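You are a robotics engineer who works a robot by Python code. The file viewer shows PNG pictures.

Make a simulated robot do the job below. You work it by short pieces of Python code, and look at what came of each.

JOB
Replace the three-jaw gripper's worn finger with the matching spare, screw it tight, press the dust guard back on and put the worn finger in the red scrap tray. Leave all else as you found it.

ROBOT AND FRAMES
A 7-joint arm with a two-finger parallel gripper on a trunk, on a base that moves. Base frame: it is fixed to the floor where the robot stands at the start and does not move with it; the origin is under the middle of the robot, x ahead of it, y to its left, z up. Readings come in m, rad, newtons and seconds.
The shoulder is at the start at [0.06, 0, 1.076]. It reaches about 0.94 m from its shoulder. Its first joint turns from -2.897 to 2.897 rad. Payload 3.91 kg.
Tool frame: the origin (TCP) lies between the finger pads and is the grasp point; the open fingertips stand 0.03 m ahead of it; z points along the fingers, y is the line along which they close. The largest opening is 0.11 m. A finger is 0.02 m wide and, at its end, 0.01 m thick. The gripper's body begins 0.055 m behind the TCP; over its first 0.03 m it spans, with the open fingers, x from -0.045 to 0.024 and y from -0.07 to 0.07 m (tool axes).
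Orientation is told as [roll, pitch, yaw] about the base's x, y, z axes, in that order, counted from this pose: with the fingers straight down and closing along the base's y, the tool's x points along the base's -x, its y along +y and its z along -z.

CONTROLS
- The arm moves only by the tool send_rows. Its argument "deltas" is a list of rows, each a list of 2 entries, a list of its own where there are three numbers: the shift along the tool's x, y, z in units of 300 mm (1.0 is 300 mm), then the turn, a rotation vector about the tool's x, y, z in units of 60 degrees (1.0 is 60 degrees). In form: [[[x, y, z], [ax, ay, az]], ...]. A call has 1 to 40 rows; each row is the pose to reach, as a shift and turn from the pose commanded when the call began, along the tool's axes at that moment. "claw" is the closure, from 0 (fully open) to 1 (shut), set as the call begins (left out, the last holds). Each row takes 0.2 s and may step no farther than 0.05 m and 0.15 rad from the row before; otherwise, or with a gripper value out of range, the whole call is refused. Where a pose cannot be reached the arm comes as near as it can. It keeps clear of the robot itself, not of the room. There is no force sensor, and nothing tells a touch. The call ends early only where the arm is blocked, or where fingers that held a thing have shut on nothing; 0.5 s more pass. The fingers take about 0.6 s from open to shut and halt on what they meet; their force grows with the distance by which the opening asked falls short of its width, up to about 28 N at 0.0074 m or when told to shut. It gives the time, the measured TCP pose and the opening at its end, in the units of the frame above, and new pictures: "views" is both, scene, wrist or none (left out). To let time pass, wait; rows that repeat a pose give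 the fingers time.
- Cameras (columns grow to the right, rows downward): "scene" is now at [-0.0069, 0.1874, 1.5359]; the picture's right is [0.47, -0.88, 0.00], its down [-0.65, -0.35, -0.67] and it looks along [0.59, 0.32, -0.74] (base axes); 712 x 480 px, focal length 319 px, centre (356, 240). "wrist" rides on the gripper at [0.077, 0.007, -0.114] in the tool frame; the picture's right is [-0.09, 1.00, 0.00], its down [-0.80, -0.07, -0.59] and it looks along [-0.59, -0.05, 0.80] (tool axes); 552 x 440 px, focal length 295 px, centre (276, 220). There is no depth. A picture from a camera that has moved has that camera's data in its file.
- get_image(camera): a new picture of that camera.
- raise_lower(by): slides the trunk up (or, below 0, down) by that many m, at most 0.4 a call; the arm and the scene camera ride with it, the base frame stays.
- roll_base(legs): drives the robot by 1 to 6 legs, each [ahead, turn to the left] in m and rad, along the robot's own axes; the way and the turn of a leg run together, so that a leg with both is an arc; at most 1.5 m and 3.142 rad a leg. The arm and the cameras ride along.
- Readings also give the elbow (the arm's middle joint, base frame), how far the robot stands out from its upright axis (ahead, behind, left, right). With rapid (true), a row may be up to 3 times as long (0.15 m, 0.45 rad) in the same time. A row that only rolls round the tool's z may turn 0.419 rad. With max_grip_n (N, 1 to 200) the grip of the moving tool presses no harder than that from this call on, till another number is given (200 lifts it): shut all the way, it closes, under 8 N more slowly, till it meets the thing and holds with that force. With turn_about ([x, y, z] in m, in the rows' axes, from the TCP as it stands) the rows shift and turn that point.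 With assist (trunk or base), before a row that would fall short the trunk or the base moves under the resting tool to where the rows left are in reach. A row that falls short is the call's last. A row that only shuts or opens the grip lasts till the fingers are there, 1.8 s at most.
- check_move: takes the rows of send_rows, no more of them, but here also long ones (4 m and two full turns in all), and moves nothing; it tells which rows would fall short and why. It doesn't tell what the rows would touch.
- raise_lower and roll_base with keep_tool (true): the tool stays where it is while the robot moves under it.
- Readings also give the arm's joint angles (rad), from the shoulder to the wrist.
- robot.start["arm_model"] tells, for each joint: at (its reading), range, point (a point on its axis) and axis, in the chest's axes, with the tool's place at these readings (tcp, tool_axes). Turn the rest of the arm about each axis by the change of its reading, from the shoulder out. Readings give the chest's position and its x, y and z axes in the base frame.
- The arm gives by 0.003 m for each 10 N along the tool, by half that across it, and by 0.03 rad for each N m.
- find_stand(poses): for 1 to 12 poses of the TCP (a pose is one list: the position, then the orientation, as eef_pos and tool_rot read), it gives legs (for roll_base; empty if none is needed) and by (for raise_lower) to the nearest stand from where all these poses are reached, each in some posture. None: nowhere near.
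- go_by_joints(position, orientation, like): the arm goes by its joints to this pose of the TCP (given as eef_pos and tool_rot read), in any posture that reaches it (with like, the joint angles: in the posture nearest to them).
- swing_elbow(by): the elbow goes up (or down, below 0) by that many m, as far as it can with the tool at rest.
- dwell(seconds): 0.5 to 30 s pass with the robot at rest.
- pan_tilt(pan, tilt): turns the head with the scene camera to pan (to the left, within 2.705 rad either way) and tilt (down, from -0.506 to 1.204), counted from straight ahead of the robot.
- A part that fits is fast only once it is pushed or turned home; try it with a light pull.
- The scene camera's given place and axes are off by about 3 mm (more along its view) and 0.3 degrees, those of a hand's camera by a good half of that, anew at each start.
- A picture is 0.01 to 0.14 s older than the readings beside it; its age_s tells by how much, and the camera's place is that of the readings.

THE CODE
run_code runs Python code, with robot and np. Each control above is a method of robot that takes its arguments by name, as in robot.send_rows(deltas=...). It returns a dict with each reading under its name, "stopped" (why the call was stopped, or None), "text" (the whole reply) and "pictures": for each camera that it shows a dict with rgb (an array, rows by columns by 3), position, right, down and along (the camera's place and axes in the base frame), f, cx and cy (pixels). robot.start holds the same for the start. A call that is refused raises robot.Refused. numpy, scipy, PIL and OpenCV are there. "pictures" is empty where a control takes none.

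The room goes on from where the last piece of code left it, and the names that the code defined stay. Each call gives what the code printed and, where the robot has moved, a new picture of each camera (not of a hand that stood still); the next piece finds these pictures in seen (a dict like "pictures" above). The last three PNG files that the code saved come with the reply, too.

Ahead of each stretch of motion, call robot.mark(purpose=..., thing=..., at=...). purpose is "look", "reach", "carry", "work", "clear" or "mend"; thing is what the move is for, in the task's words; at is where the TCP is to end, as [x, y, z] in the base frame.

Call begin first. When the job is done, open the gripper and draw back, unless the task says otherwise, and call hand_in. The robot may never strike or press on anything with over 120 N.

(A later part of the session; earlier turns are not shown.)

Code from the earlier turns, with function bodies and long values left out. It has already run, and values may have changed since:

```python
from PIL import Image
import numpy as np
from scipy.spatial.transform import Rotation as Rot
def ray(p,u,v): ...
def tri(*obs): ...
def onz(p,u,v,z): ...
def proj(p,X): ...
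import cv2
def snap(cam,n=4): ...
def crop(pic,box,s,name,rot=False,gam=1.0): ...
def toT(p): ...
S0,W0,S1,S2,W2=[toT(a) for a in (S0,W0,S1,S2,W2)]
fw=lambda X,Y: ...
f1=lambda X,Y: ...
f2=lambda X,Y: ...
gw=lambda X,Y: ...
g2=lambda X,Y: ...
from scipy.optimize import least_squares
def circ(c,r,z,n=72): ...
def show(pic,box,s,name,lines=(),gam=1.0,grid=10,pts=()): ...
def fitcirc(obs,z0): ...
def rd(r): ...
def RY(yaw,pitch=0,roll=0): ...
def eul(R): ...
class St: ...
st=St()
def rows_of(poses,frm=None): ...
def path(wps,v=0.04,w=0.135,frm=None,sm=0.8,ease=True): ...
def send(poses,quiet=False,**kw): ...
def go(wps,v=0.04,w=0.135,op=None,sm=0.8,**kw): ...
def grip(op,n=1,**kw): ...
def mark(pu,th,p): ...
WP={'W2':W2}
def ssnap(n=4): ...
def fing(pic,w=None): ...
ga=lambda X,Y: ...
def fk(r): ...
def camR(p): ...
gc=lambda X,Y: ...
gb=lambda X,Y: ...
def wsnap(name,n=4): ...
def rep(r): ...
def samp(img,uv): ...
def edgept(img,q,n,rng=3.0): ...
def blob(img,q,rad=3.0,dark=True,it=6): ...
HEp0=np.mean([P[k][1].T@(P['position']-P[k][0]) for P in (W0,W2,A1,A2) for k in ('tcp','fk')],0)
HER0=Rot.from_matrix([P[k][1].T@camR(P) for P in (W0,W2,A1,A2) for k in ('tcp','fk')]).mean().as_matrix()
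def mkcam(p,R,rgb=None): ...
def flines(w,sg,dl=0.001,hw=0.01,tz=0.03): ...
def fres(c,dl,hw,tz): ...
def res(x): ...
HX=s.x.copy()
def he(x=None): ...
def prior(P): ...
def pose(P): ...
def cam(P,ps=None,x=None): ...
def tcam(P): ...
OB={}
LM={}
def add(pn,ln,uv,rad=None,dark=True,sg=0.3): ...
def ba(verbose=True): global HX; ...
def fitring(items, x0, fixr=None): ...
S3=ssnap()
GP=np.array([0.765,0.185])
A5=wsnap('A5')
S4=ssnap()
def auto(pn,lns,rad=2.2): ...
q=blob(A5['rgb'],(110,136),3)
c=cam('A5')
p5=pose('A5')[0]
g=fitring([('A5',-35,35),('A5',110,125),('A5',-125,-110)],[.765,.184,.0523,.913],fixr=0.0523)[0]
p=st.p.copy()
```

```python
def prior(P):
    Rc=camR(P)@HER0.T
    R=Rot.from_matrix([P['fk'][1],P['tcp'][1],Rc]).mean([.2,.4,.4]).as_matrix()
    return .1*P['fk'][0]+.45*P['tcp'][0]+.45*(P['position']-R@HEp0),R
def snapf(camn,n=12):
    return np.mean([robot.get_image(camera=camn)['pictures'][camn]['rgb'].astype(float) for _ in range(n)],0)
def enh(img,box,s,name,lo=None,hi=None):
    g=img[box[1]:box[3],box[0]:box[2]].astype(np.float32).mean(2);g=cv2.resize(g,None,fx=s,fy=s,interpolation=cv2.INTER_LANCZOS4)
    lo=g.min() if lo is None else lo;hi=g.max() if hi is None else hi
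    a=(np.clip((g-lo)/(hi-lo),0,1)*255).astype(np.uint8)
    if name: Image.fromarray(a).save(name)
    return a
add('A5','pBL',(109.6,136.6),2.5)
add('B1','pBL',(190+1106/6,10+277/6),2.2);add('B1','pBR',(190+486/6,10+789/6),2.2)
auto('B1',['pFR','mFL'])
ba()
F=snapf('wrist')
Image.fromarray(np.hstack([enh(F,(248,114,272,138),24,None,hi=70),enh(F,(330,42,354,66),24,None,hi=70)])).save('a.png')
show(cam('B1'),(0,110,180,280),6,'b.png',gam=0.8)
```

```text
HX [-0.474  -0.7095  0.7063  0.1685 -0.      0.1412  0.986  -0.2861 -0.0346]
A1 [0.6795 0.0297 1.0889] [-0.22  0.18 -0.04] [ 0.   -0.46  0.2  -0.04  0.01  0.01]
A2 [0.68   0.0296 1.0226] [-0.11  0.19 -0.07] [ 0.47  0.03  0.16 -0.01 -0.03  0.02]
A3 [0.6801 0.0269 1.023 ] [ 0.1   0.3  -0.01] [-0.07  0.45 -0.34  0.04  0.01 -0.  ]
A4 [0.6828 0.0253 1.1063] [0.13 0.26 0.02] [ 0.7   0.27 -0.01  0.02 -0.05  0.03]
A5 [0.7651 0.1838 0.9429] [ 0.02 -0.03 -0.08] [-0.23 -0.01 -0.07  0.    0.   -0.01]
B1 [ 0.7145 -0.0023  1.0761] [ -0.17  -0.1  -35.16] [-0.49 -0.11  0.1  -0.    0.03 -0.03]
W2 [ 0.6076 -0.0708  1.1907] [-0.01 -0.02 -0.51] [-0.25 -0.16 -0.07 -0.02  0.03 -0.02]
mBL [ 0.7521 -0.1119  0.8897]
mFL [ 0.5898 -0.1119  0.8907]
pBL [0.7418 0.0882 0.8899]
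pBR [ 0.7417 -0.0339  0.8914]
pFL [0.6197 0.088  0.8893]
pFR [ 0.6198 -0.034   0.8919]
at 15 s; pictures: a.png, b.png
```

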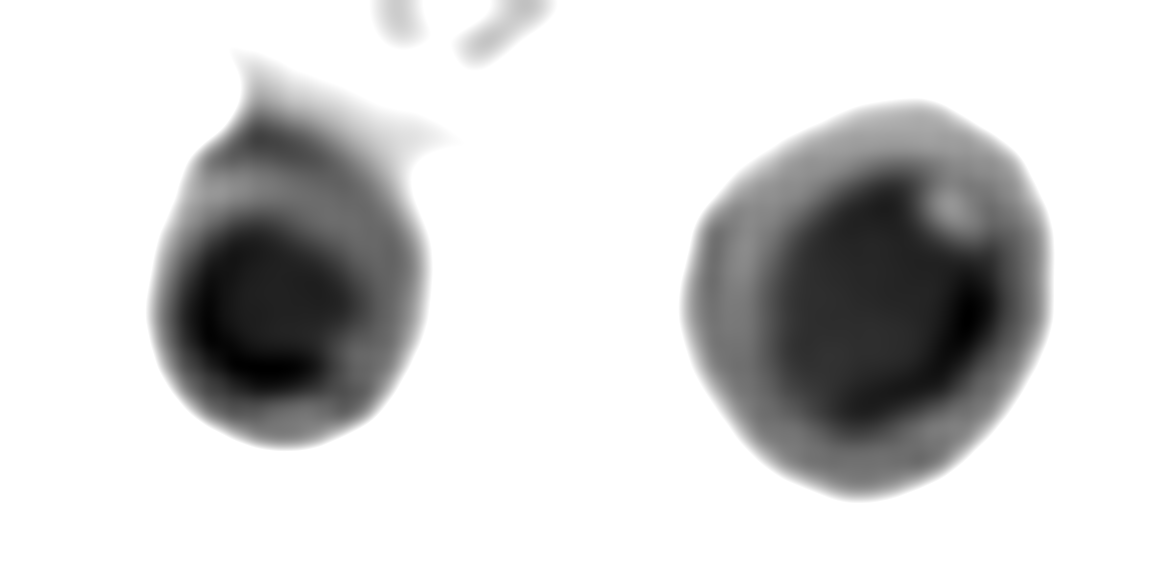

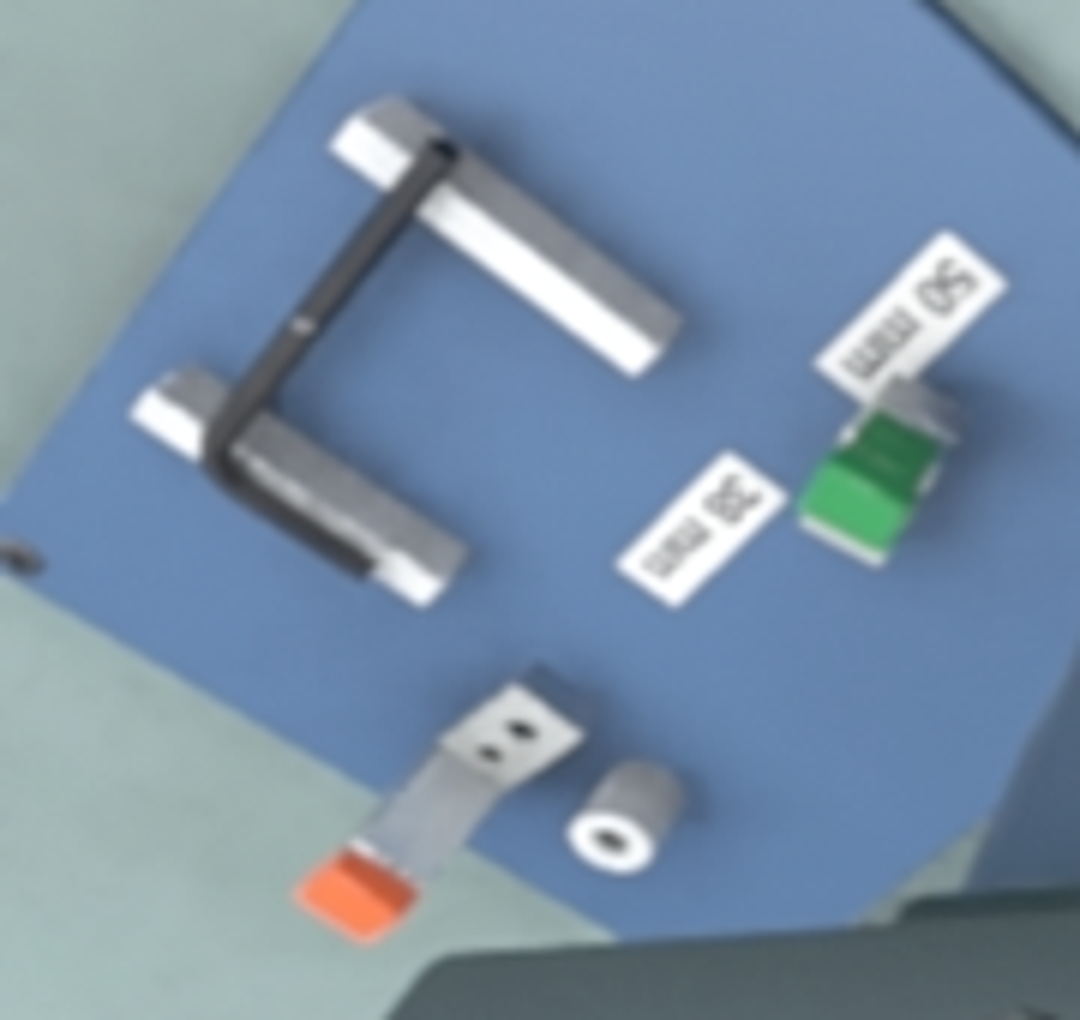

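```python
def Rx(a): return Rot.from_euler('x',a,degrees=True).as_matrix()
def Ry(a): return Rot.from_euler('y',a,degrees=True).as_matrix()
def Rz(a): return Rot.from_euler('z',a,degrees=True).as_matrix()
RK=lambda b,y=-90:Rx(b)@RY(y)
chk=robot.check_move(deltas=rows_of([(np.array([0.695,-0.078,0.985]),RK(15,-80)),(np.array([0.607,-0.26,0.98]),RK(45)),(np.array([0.607,-0.255,0.916]),RK(60))]))
print(chk['text'])
r=go([([0.70,-0.065,1.06],RK(7,-60)),([0.695,-0.078,0.985],RK(15,-80))],op=0.035)
B2=wsnap('B2',8)
show(cam('B2'),(150,0,410,200),5,'a.png',gam=0.7)
```

```text
every row is in reach
t 17.2 cmd [ 0.695 -0.078  0.985] [  2.7  14.8 -79.7] err mm [-0.9 -1.8  0.4] fk [-0.7 -2.   0.6] rerr [-0.16  0.12 -0.09] w 0.0349 q [0.23 0.39 0.02 1.99 0.33 0.84 0.95]
at 17 s; pictures: scene, wrist, a.png
```

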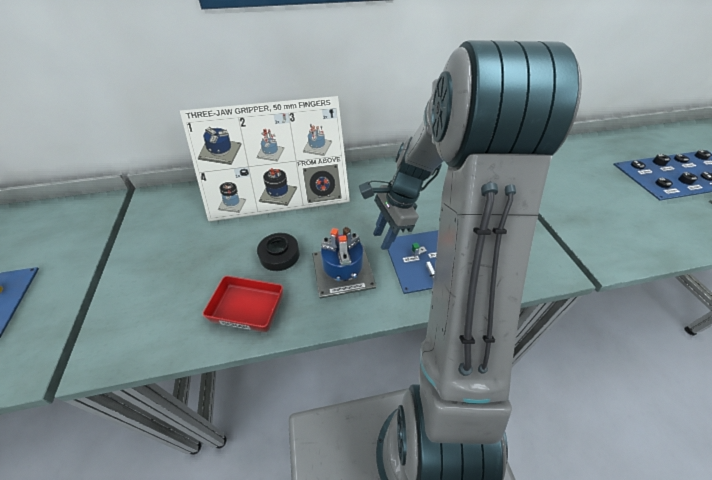

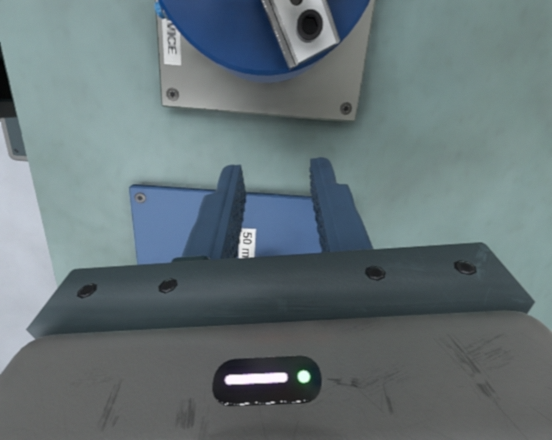

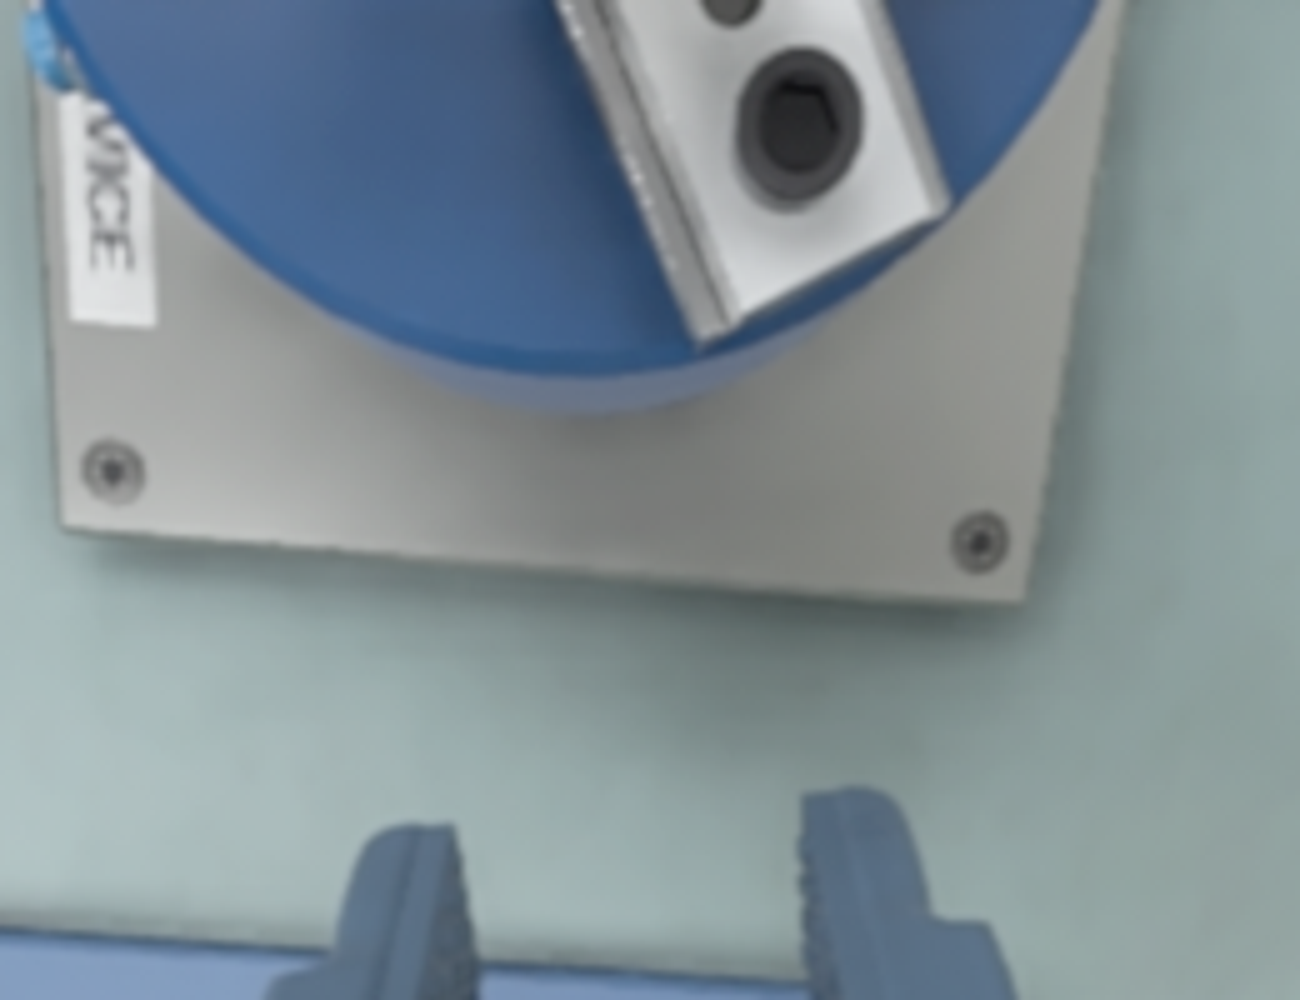

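```python
def ray(p,u,v):
    x=np.array([(u-p['cx'])/p['f'],(v-p['cy'])/p['f']]);k=p.get('k',0.);y=x.copy()
    if k:
        for _ in range(5): y=x/(1+k*(y@y))
    d=p['along']+p['right']*y[0]+p['down']*y[1]
    return np.array(p['position']),d/np.linalg.norm(d)
def proj(p,X):
    d=np.array(X)-p['position'];z=d@p['along'];x=(d@p['right'])/z;y=(d@p['down'])/z;m=1+p.get('k',0.)*(x*x+y*y)
    return np.stack([p['cx']+p['f']*x*m,p['cy']+p['f']*y*m],-1)
if len(HX)==9: HX=np.r_[HX,0,0]
def cam(P,ps=None,x=None):
    P=WP[P] if isinstance(P,str) else P;x=HX if x is None else x
    p,R=ps or pose(P);hp,hR=he(x);c=mkcam(p+R@hp,R@hR,P['rgb']);c['tcp']=(p,R);c['w']=P['w'];c['f']+=x[9];c['k']=x[10]*.01;return c
PLANES=[['pFL','pFR','pBL','pBR'],['mFL','mFR','mBL','mBR'],['oh1','oh2']]
def ba(verbose=True):
    global HX
    lns=sorted({l for _,l in OB if sum(b==l for _,b in OB)>1});obs=[(k,v) for k,v in OB.items() if k[1] in lns];pns=sorted({k[0] for k,_ in obs})
    pr={n:prior(WP[n]) for n in pns};N=11
    L0={l:tri(*[(cam(k[0]),*v[0]) for k,v in obs if k[1]==l])[0] for l in lns}
    def unp(x):
        d=x[N:N+6*len(pns)].reshape(-1,6);Rs=Rot.from_rotvec(np.radians(d[:,3:])).as_matrix()
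        ps={n:(pr[n][0]+d[i,:3]*1e-3,Rs[i]@pr[n][1]) for i,n in enumerate(pns)}
        o=N+6*len(pns);return ps,{l:L0[l]+x[o+3*i:o+3*i+3]*1e-3 for i,l in enumerate(lns)},d
    def res(x):
        ps,L,d=unp(x);hp,hR=he(x);ex=dict(f=295.4+x[9],k=x[10]*.01)
        cs={n:{**mkcam(ps[n][0]+ps[n][1]@hp,ps[n][1]@hR),**ex} for n in pns}
        pl=[]
        for g in PLANES:
            z=np.array([L[l][2] for l in g if l in L])
            if len(z)>1: pl+=list((z-z.mean())/1e-4)
        return np.r_[np.concatenate([(proj(cs[k[0]],L[k[1]])-v[0])/v[1] for k,v in obs]),(d/[.5,.5,.5,.08,.08,.08]).ravel(),pl,
          fres({**mkcam(hp,hR),**ex},x[6]*1e-3,.01+x[7]*1e-3,.03+x[8]*1e-3)/0.5,x[:3]/1.8,x[3:6]/0.2,x[6]/1,x[7]/.5,x[8]/.4,x[9]/2,x[10]/2]
    x0=np.zeros(N+6*len(pns)+3*len(lns));x0[:N]=HX
    s=least_squares(res,x0,loss='soft_l1',f_scale=2,max_nfev=10);ps,L,d=unp(s.x);HX=s.x[:N].copy();LM.update(L)
    for n in pns: WP[n]['ba']=ps[n]
    print('HX',HX,'cost',s.cost,len(s.fun))
    if verbose:
        print('sd',np.sqrt(np.diag(np.linalg.inv(s.jac.T@s.jac)))[:N])
        for i,n in enumerate(pns): print(n,ps[n][0],np.round(eul(ps[n][1]),2),np.round(d[i],2))
        for l in lns: print(l,L[l])
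    for i,(k,v) in enumerate(obs):
        e=s.fun[2*i:2*i+2]*v[1]
        if np.abs(e).max()>0.6: print('resid',k,e)
add('B2','pFR',(150+113/5,470/5),2.2);add('B2','pBR',(150+980/5,542/5),2.2);add('B2','mFL',(140.5,198),2.2)
add('B1','post',(610/6,110+839/6),2.2);add('B1','oh1',(521/6,110+730/6),2.2);add('B1','oh2',(489/6,110+753/6),2.2)
add('B1','kdot',(303/6,110+325/6),2,False,0.5);add('W2','kdot',fw(735,684)[1:],1.5,False,0.5)
add('B1','sock',(248+272/24,114+307/24),sg=0.4);add('B2','sock',(150+799/5,125/5),sg=0.4)
ba()
def rect(c,cen,z,half,px,img=None):
    n=int(2*half/px);t=(np.arange(n)+.5)*px-half;A,B=np.meshgrid(t,t)
    X=np.stack([cen[0]-B,cen[1]-A,z+0*A],-1);uv=(proj(c,X)-.5).astype(np.float32)
    return cv2.remap((c['rgb'] if img is None else img).astype(np.float32),uv[...,0],uv[...,1],cv2.INTER_CUBIC)
def save(a,name,lo=0,hi=255,gam=1): Image.fromarray((np.clip((a-lo)/(hi-lo),0,1)**gam*255).astype(np.uint8)).save(name)
FB1=F;FB2=snapf('wrist')
s_=LM['sock']
save(np.hstack([rect(cam('B2'),s_,s_[2],0.0075,2.5e-5,FB2),rect(cam('B1'),s_,s_[2],0.0075,2.5e-5,FB1)]).mean(2),'a.png',10,75)
```

```text
HX [-0.4983 -0.8383  0.4964  0.125   0.0413  0.1216  1.1058 -0.2578 -0.0073 -0.6023  0.5041] cost 25.227449653534446 217
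sd [0.4994 0.3212 0.8867 0.0933 0.1187 0.079  0.183  0.0824 0.3889 1.2512 0.3497]
A1 [0.6795 0.0298 1.0888] [-0.22  0.18 -0.04] [-0.07 -0.44  0.18 -0.05  0.01  0.01]
A2 [0.6799 0.0297 1.0226] [-0.11  0.19 -0.08] [ 0.34  0.13  0.13 -0.01 -0.03  0.01]
A3 [0.68  0.027 1.023] [ 0.11  0.31 -0.02] [-0.19  0.55 -0.41  0.04  0.01 -0.01]
A4 [0.6827 0.0253 1.1063] [0.13 0.27 0.03] [ 0.62  0.28 -0.01  0.02 -0.05  0.04]
A5 [0.765  0.1836 0.943 ] [ 0.01 -0.03 -0.08] [-0.25 -0.23  0.06 -0.01  0.01 -0.01]
B1 [ 0.7145 -0.0023  1.0761] [ -0.14  -0.09 -35.15] [-0.49 -0.09  0.01  0.02  0.02 -0.03]
B2 [ 0.6943 -0.0795  0.9848] [  2.44  14.62 -79.81] [ 0.26  0.12 -0.12  0.   -0.01 -0.02]
W2 [ 0.6077 -0.0709  1.1909] [-0.03 -0.02 -0.5 ] [-0.17 -0.29  0.11 -0.04  0.02 -0.01]
kdot [ 0.6061 -0.223   0.9062]
mBL [ 0.7518 -0.1119  0.8895]
mFL [ 0.5899 -0.1121  0.8895]
oh1 [ 0.6784 -0.2876  0.8989]
oh2 [ 0.6775 -0.2988  0.8989]
pBL [0.7415 0.0884 0.8909]
pBR [ 0.7417 -0.0336  0.891 ]
pFL [0.6193 0.0878 0.891 ]
pFR [ 0.6197 -0.0341  0.891 ]
post [ 0.7059 -0.2931  0.906 ]
sock [ 0.7003 -0.0065  0.9879]
at 17 s; pictures: a.png
```

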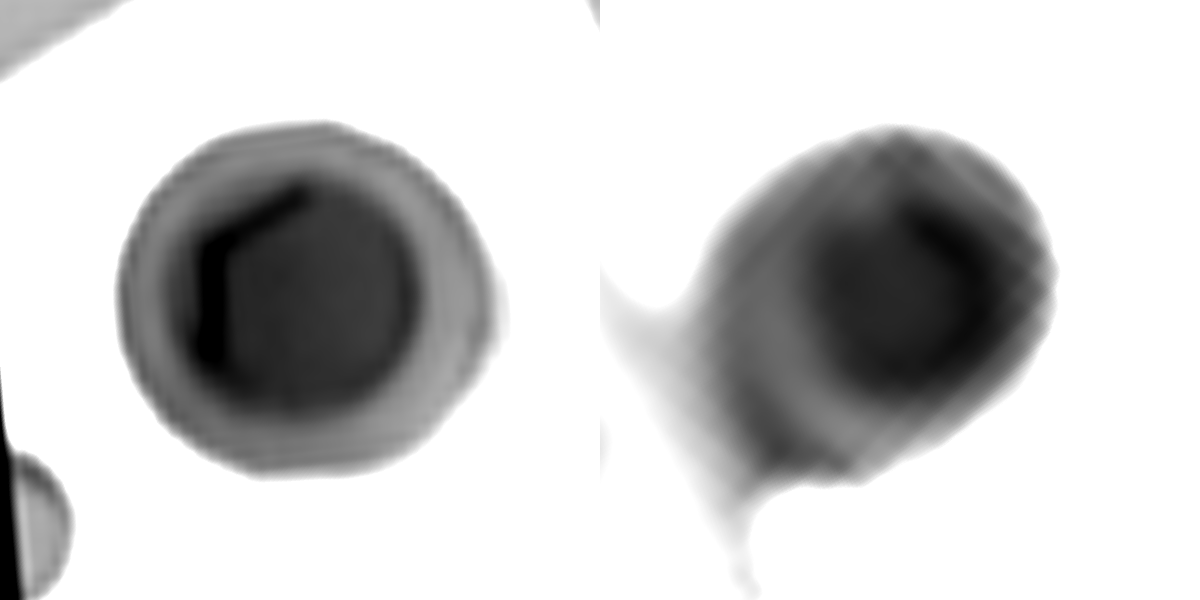

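```python
r=go([([0.612,-0.29,0.975],RK(35))],op=0.025)
B3=wsnap('B3',8)
show(cam('B3'),(200,60,460,270),5,'a.png',gam=0.7)
```

```text
t 19.0 cmd [ 0.612 -0.29   0.975] [  0.  35. -90.] err mm [-4.3 -3.   2. ] fk [-4.5 -2.9  1.2] rerr [-0.12  0.05  0.14] w 0.025 q [ 0.77  0.59 -0.05  1.79  0.44  1.27  0.5 ]
at 19 s; pictures: scene, wrist, a.png
```

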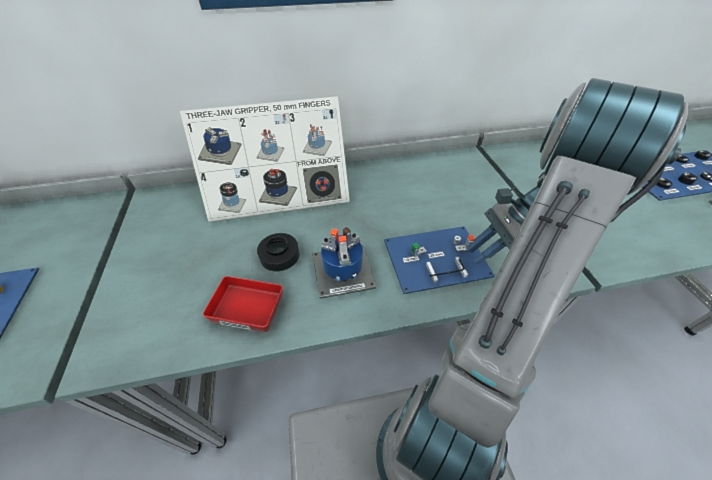

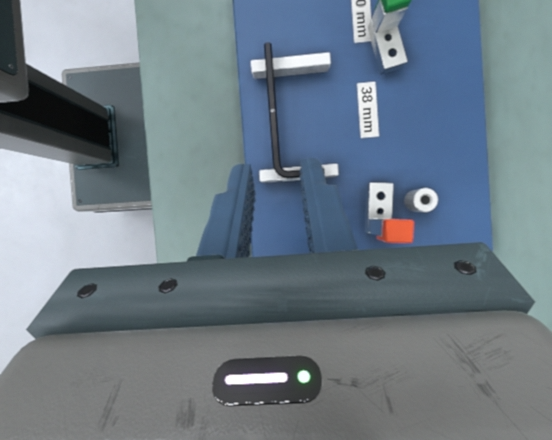

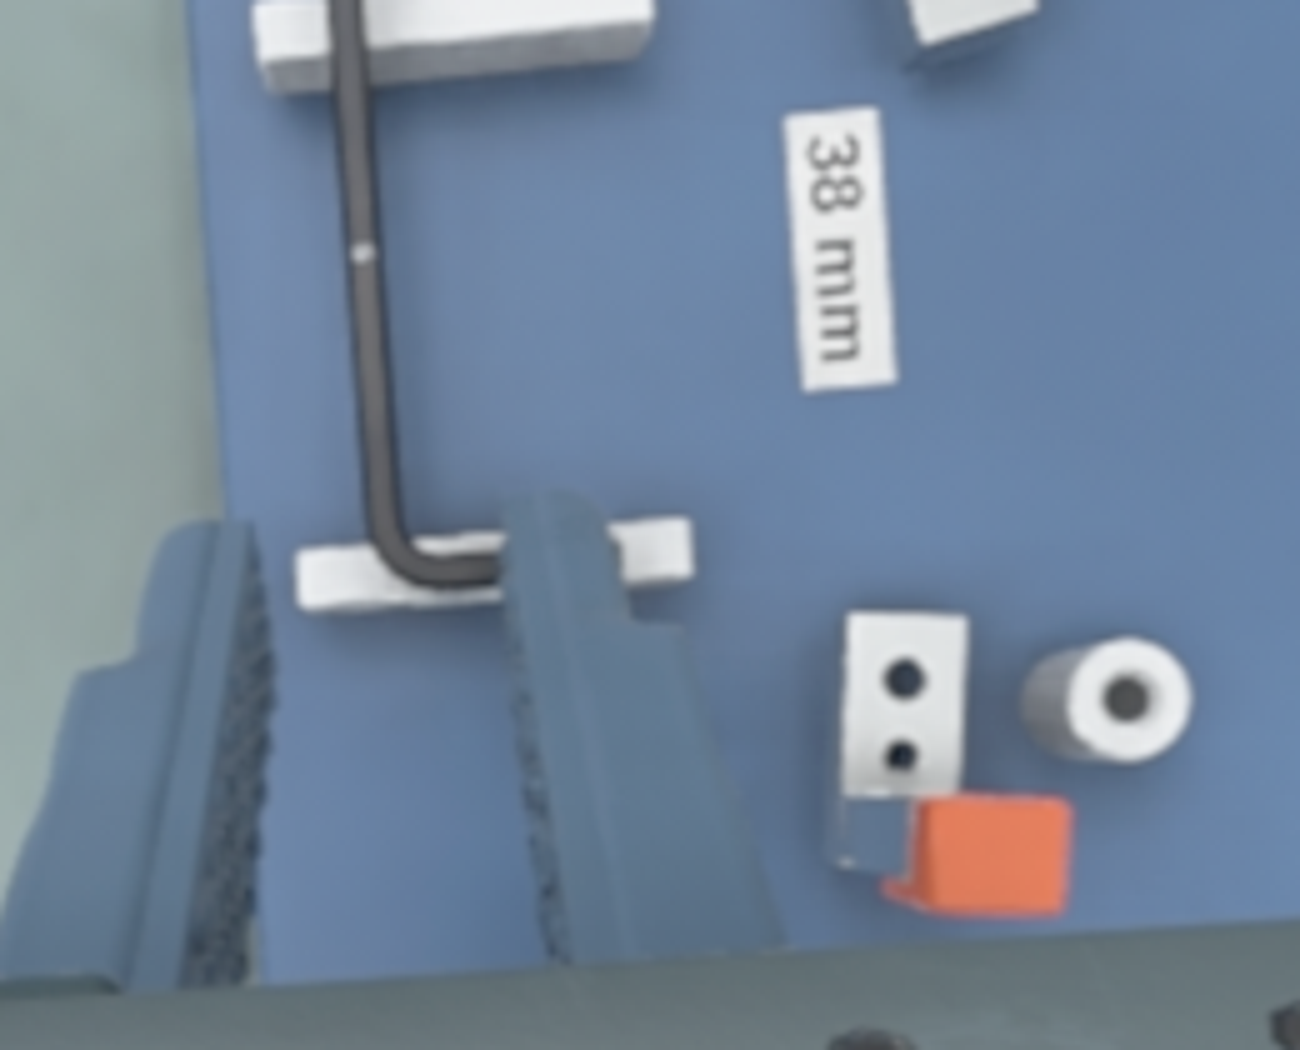

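```python
g3=lambda X,Y:(200+X/5,60+Y/5)
add('B3','kdot',g3(363,252),2,False,0.4);add('B3','oh1',g3(905,678),5);add('B3','oh2',g3(901,755),4);add('B3','post',g3(1130,700),sg=.4)
add('B3','gh1',(392,52),5);add('W2','gh1',fw(462,327)[1:],2.2);PLANES[2].append('gh1')
add('B3','l1',g3(783,114),sg=.5);add('B3','l2',g3(880,106),sg=.5);add('B3','l3',g3(898,382),sg=.5);add('B3','l4',g3(803,392),sg=.5)
for l,a in zip(('l1','l2','l3','l4'),((728,451),(789,496),(674,609),(614,565))): add('B1',l,(a[0]/6,110+a[1]/6),sg=.6)
PLANES[1]+=['l1','l2','l3','l4']
ba()
save(np.hstack([rect(cam(n),[0.625,-0.222],0.9035,0.06,2e-4) for n in ('B3','B1')]),'a.png',gam=.7)
save(np.hstack([rect(cam('B3'),[0.69,-0.297],z,0.03,1e-4) for z in (LM['oh1'][2],LM['post'][2])]),'b.png',gam=1)
```

```text
HX [-0.4794 -0.8812  0.5058  0.1177  0.0441  0.1063  1.0705 -0.2637  0.0117 -0.3317  0.4744] cost 27.613890810390714 256
sd [0.4604 0.2892 0.7952 0.0814 0.107  0.0715 0.1765 0.0816 0.3841 1.002  0.3216]
A1 [0.6795 0.0297 1.0888] [-0.22  0.18 -0.04] [-0.06 -0.46  0.18 -0.05  0.01  0.01]
A2 [0.6799 0.0297 1.0226] [-0.11  0.19 -0.08] [ 0.37  0.11  0.11 -0.01 -0.03  0.01]
A3 [0.68  0.027 1.023] [ 0.11  0.31 -0.02] [-0.16  0.52 -0.42  0.04  0.01 -0.01]
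A4 [0.6828 0.0253 1.1064] [0.13 0.27 0.03] [ 0.63  0.26  0.    0.02 -0.05  0.04]
A5 [0.7651 0.1836 0.943 ] [ 0.01 -0.03 -0.08] [-0.25 -0.22  0.05 -0.01  0.01 -0.01]
B1 [ 0.7145 -0.0023  1.0761] [ -0.14  -0.1  -35.15] [-0.47 -0.05  0.06  0.02  0.02 -0.02]
B2 [ 0.6944 -0.0795  0.9849] [  2.44  14.62 -79.81] [ 0.37  0.12 -0.11  0.   -0.01 -0.02]
B3 [ 0.6078 -0.2923  0.976 ] [ -0.02  34.84 -89.91] [-0.17  0.07 -0.05  0.01  0.01 -0.01]
W2 [ 0.6077 -0.0709  1.1909] [-0.03 -0.02 -0.49] [-0.17 -0.34  0.14 -0.04  0.02  0.  ]
gh1 [ 0.6927 -0.1879  0.8987]
kdot [ 0.6061 -0.2231  0.906 ]
l1 [ 0.6691 -0.2026  0.8893]
l2 [ 0.6831 -0.2027  0.8893]
l3 [ 0.6832 -0.2434  0.8893]
l4 [ 0.6693 -0.2436  0.8893]
mBL [ 0.752  -0.1119  0.8893]
mFL [ 0.59   -0.1122  0.8893]
oh1 [ 0.6787 -0.2876  0.8988]
oh2 [ 0.6776 -0.2986  0.8988]
pBL [0.7416 0.0884 0.8908]
pBR [ 0.7418 -0.0336  0.8908]
pFL [0.6194 0.0878 0.8908]
pFR [ 0.6198 -0.0341  0.8908]
post [ 0.7063 -0.2929  0.9063]
sock [ 0.7003 -0.0065  0.9879]
at 19 s; pictures: a.png, b.png
```

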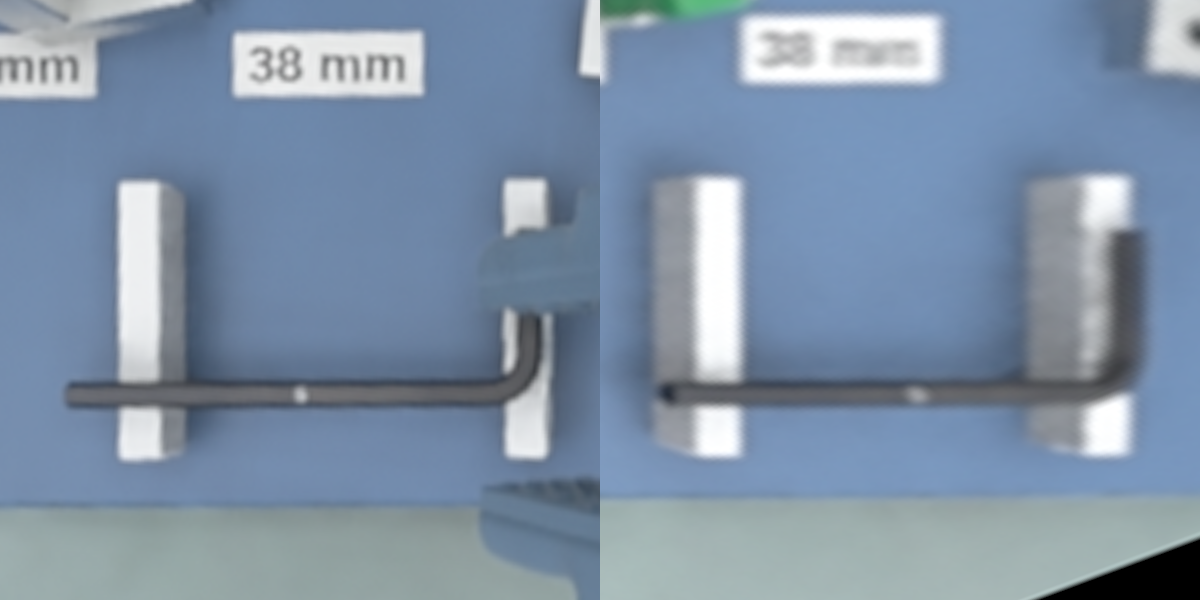

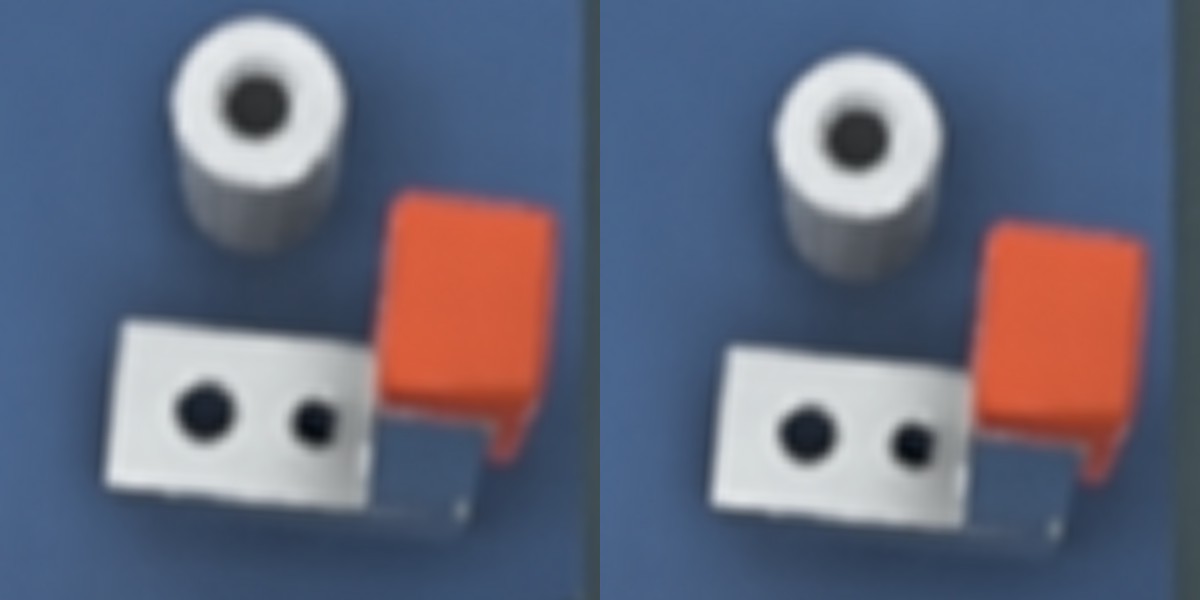

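```python
def box(ps,x0,x1,y0,y1,z0,z1):
    p,R=ps
    L=np.array([[x0,y0,z0],[x1,y0,z0],[x1,y1,z0],[x0,y1,z0],[x0,y0,z0],[x0,y0,z1],[x1,y0,z1],[x1,y0,z0],[x1,y0,z1],[x1,y1,z1],[x1,y1,z0],[x1,y1,z1],[x0,y1,z1],[x0,y1,z0],[x0,y1,z1],[x0,y0,z1]])
    return p+L@R.T
S5=ssnap()
show(S1,(560,130,712,320),6,'a.png',lines=[box(pose('W2'),-.045,.024,-.07,.07,-.055,-.085)],gam=.7)
show(S5,(440,160,560,290),8,'b.png',lines=[box(pose('B3'),-.045,.024,-.07,.07,-.055,-.085)],gam=.7)
```

```text
at 19 s; pictures: a.png, b.png
```

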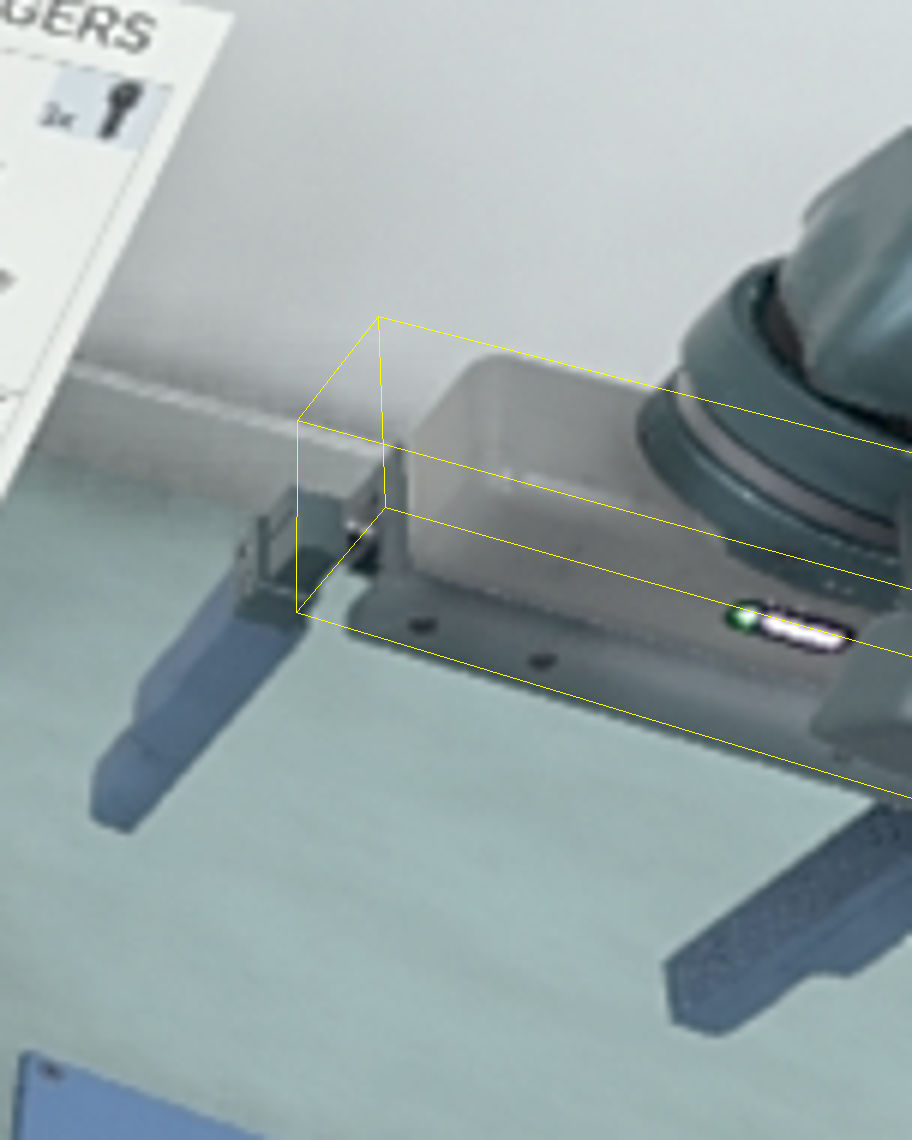

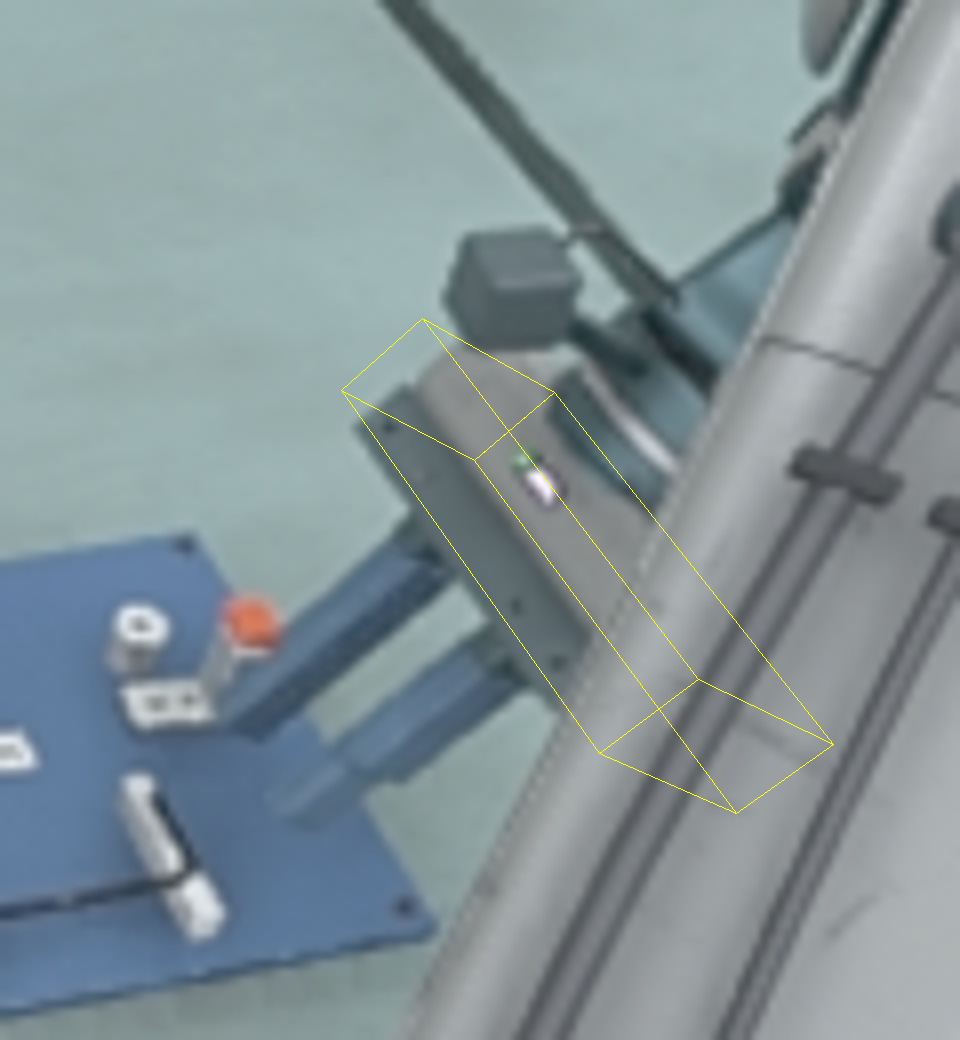

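```python
def sync(n):
    p,R=pose(n);print('sync',np.round((p-st.p)*1e3,2),np.round(np.degrees(Rot.from_matrix(R@st.R.T).as_rotvec()),2));st.p,st.R=p.copy(),R.copy()
def visible(c,X,m=6):
    q=proj(c,X);return m<q[0]<552-m and m<q[1]<272-q[0]*0.06-m
def pnp(pn,verbose=True):
    P=WP[pn];p0,R_=prior(P);obs=[(k[1],v) for k,v in OB.items() if k[0]==pn and k[1] in LM]
    f=lambda x:(p0+x[:3]*1e-3,Rot.from_rotvec(np.radians(x[3:])).as_matrix()@R_)
    def res(x):
        c=cam(P,f(x));return np.r_[np.concatenate([(proj(c,LM[l])-v[0])/v[1] for l,v in obs]),x/[.55,.55,.55,.08,.08,.08]]
    s=least_squares(res,np.zeros(6),loss='soft_l1',f_scale=2);P['ba']=f(s.x)
    if verbose: print(pn,P['ba'][0],'d',np.round(s.x,2),'vs cmd',np.round((P['ba'][0]-P['cmd'][0])*1e3,2),{l:np.round(s.fun[2*i:2*i+2]*v[1],1).tolist() for i,(l,v) in enumerate(obs)})
sync('B3')
KG=np.array([0.6061,-0.237,0.9035]);KP=KG-0.0215*RK(40)[:,2]
mark('reach','hex key',KP)
r=go([(KP+[0,-0.008,0.022],RK(40),0.025),(KP+[0,0,0.002],RK(40),0.012)],op=0.018)
B4=wsnap('B4')
c=cam('B4');show(c,(200,0,552,280),4,'a.png',gam=0.7,pts=[LM[l] for l in LM if visible(c,LM[l])])
```

```text
sync [-4.16 -2.28  1.04] [-0.16  0.01  0.1 ]
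t 20.5 cmd [ 0.6061 -0.2508  0.922 ] [  0.  40. -90.] err mm [ 4.1  0.2 -0.8] fk [ 2.7 -0.2 -0.3] rerr [-0.09  0.23  0.14] w 0.0178 q [ 0.76  0.68 -0.01  1.87  0.52  1.18  0.44]
at 20 s; pictures: scene, wrist, a.png
```

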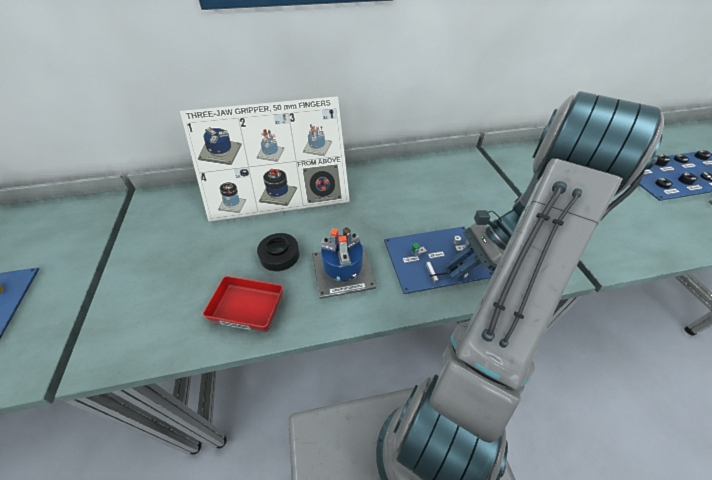

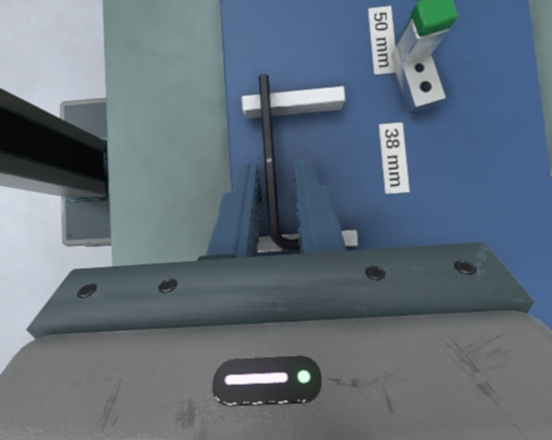

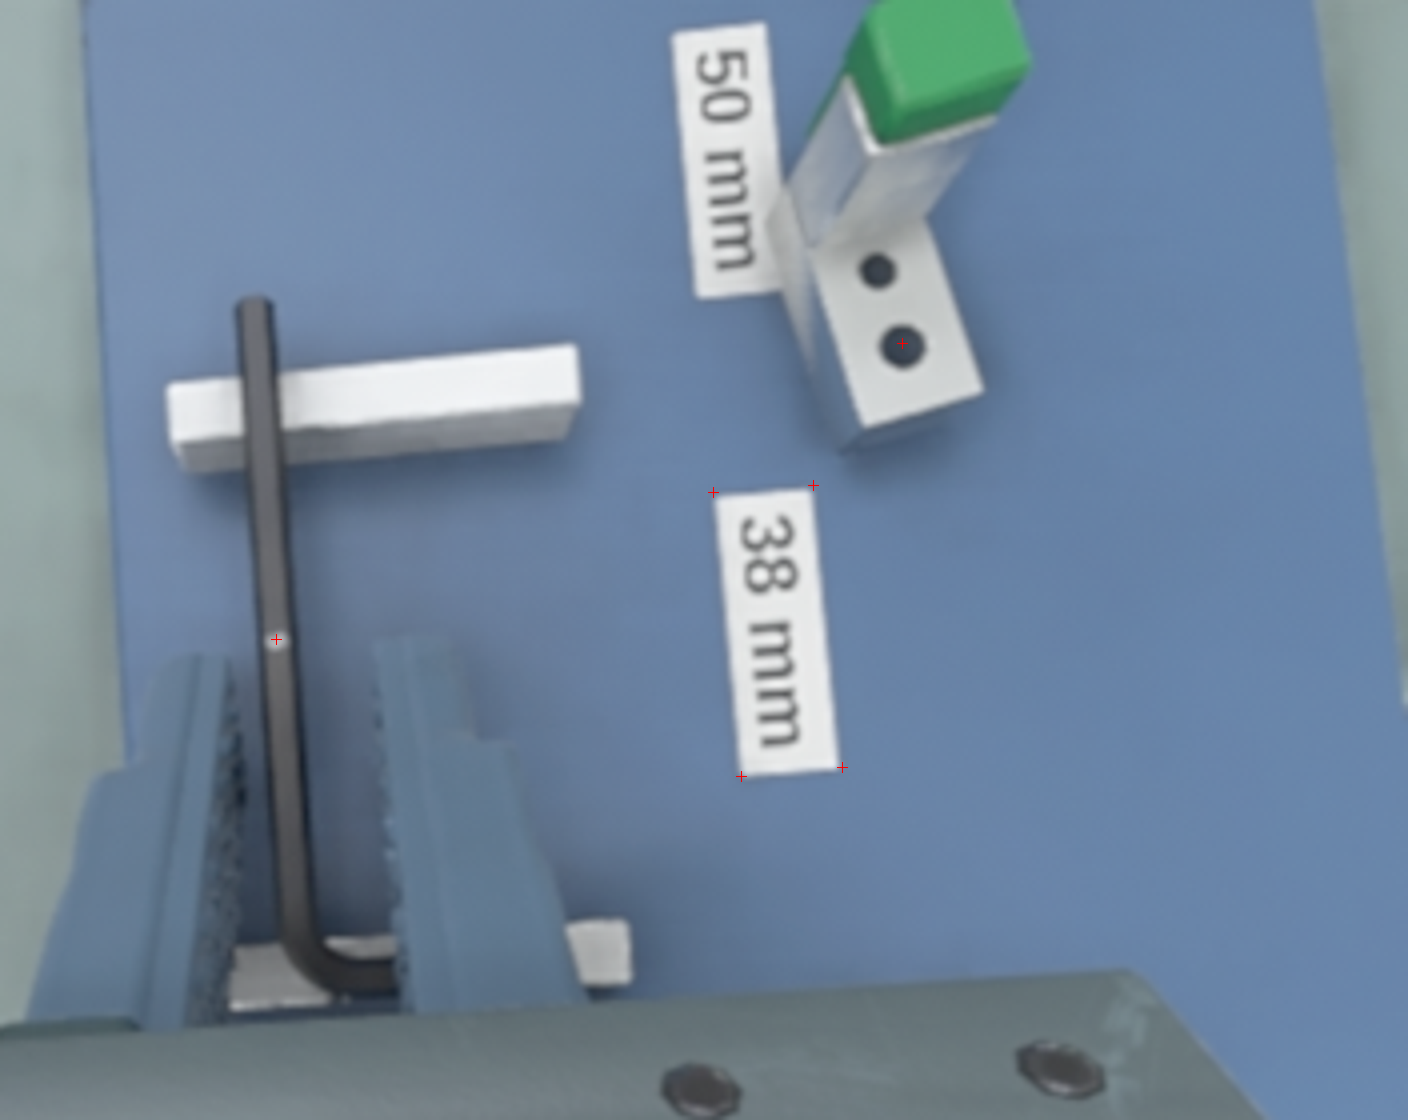

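```python
g4=lambda X,Y:(200+X/4,Y/4)
add('B4','kdot',g4(276,640),2.2,False,.4);add('B4','gh1',g4(902,346),7)
for l,a in zip(('l1','l2','l3','l4'),((715,494),(813,488),(841,769),(742,777))): add('B4',l,g4(*a),sg=.5)
pnp('B4')
LOG=[]
_send=send
def send(poses,quiet=False,**kw):
    for i in range(0,len(poses),40):
        ch=poses[i:i+40];p0=(st.p.copy(),st.R.copy())
        r=robot.send_rows(deltas=rows_of(ch),**kw)
        st.p,st.R=np.array(ch[-1][0],float),ch[-1][1]; st.last=r
        LOG.append(dict(frm=p0,poses=ch,r={k:v for k,v in r.items() if k!='pictures'}))
        if not quiet or r['stopped']: rep(r)
        if r['stopped']:
            print(r['text']); st.p,st.R=rd(r); break
    return r
st.p=st.p+[0.0032,0.0009,-0.001]
d=KP-pose('B4')[0];print(d)
r=send([(st.p+d,st.R)]*4,claw=1.0)
B5=wsnap('B5')
c=cam('B5');show(c,(200,0,552,280),4,'a.png',gam=0.7,pts=[LM[l] for l in LM if visible(c,LM[l])]);print(pose('B5')[0],KP)
```

```text
B4 [ 0.6093 -0.2504  0.9218] d [-0.08  0.16  0.34  0.01 -0.01  0.01] vs cmd [ 3.23  0.46 -0.22] {'kdot': [0.0, -0.0], 'gh1': [0.0, -0.1], 'l1': [-0.3, 0.3], 'l2': [0.2, -0.2], 'l3': [0.2, 0.0], 'l4': [-0.2, 0.2]}
[-0.0032 -0.0005 -0.0018]
t 21.3 cmd [ 0.6061 -0.2504  0.9192] [  0.  40. -90.] err mm [ 0.2 -0.2  3.1] fk [ 0.1 -1.1  2.7] rerr [-0.18  0.01  0.22] w 0.0048 q [ 0.76  0.68 -0.01  1.88  0.52  1.17  0.44] 
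[ 0.6055 -0.2509  0.9216] [ 0.6061 -0.2508  0.92  ]
at 21 s; pictures: scene, wrist, a.png
```

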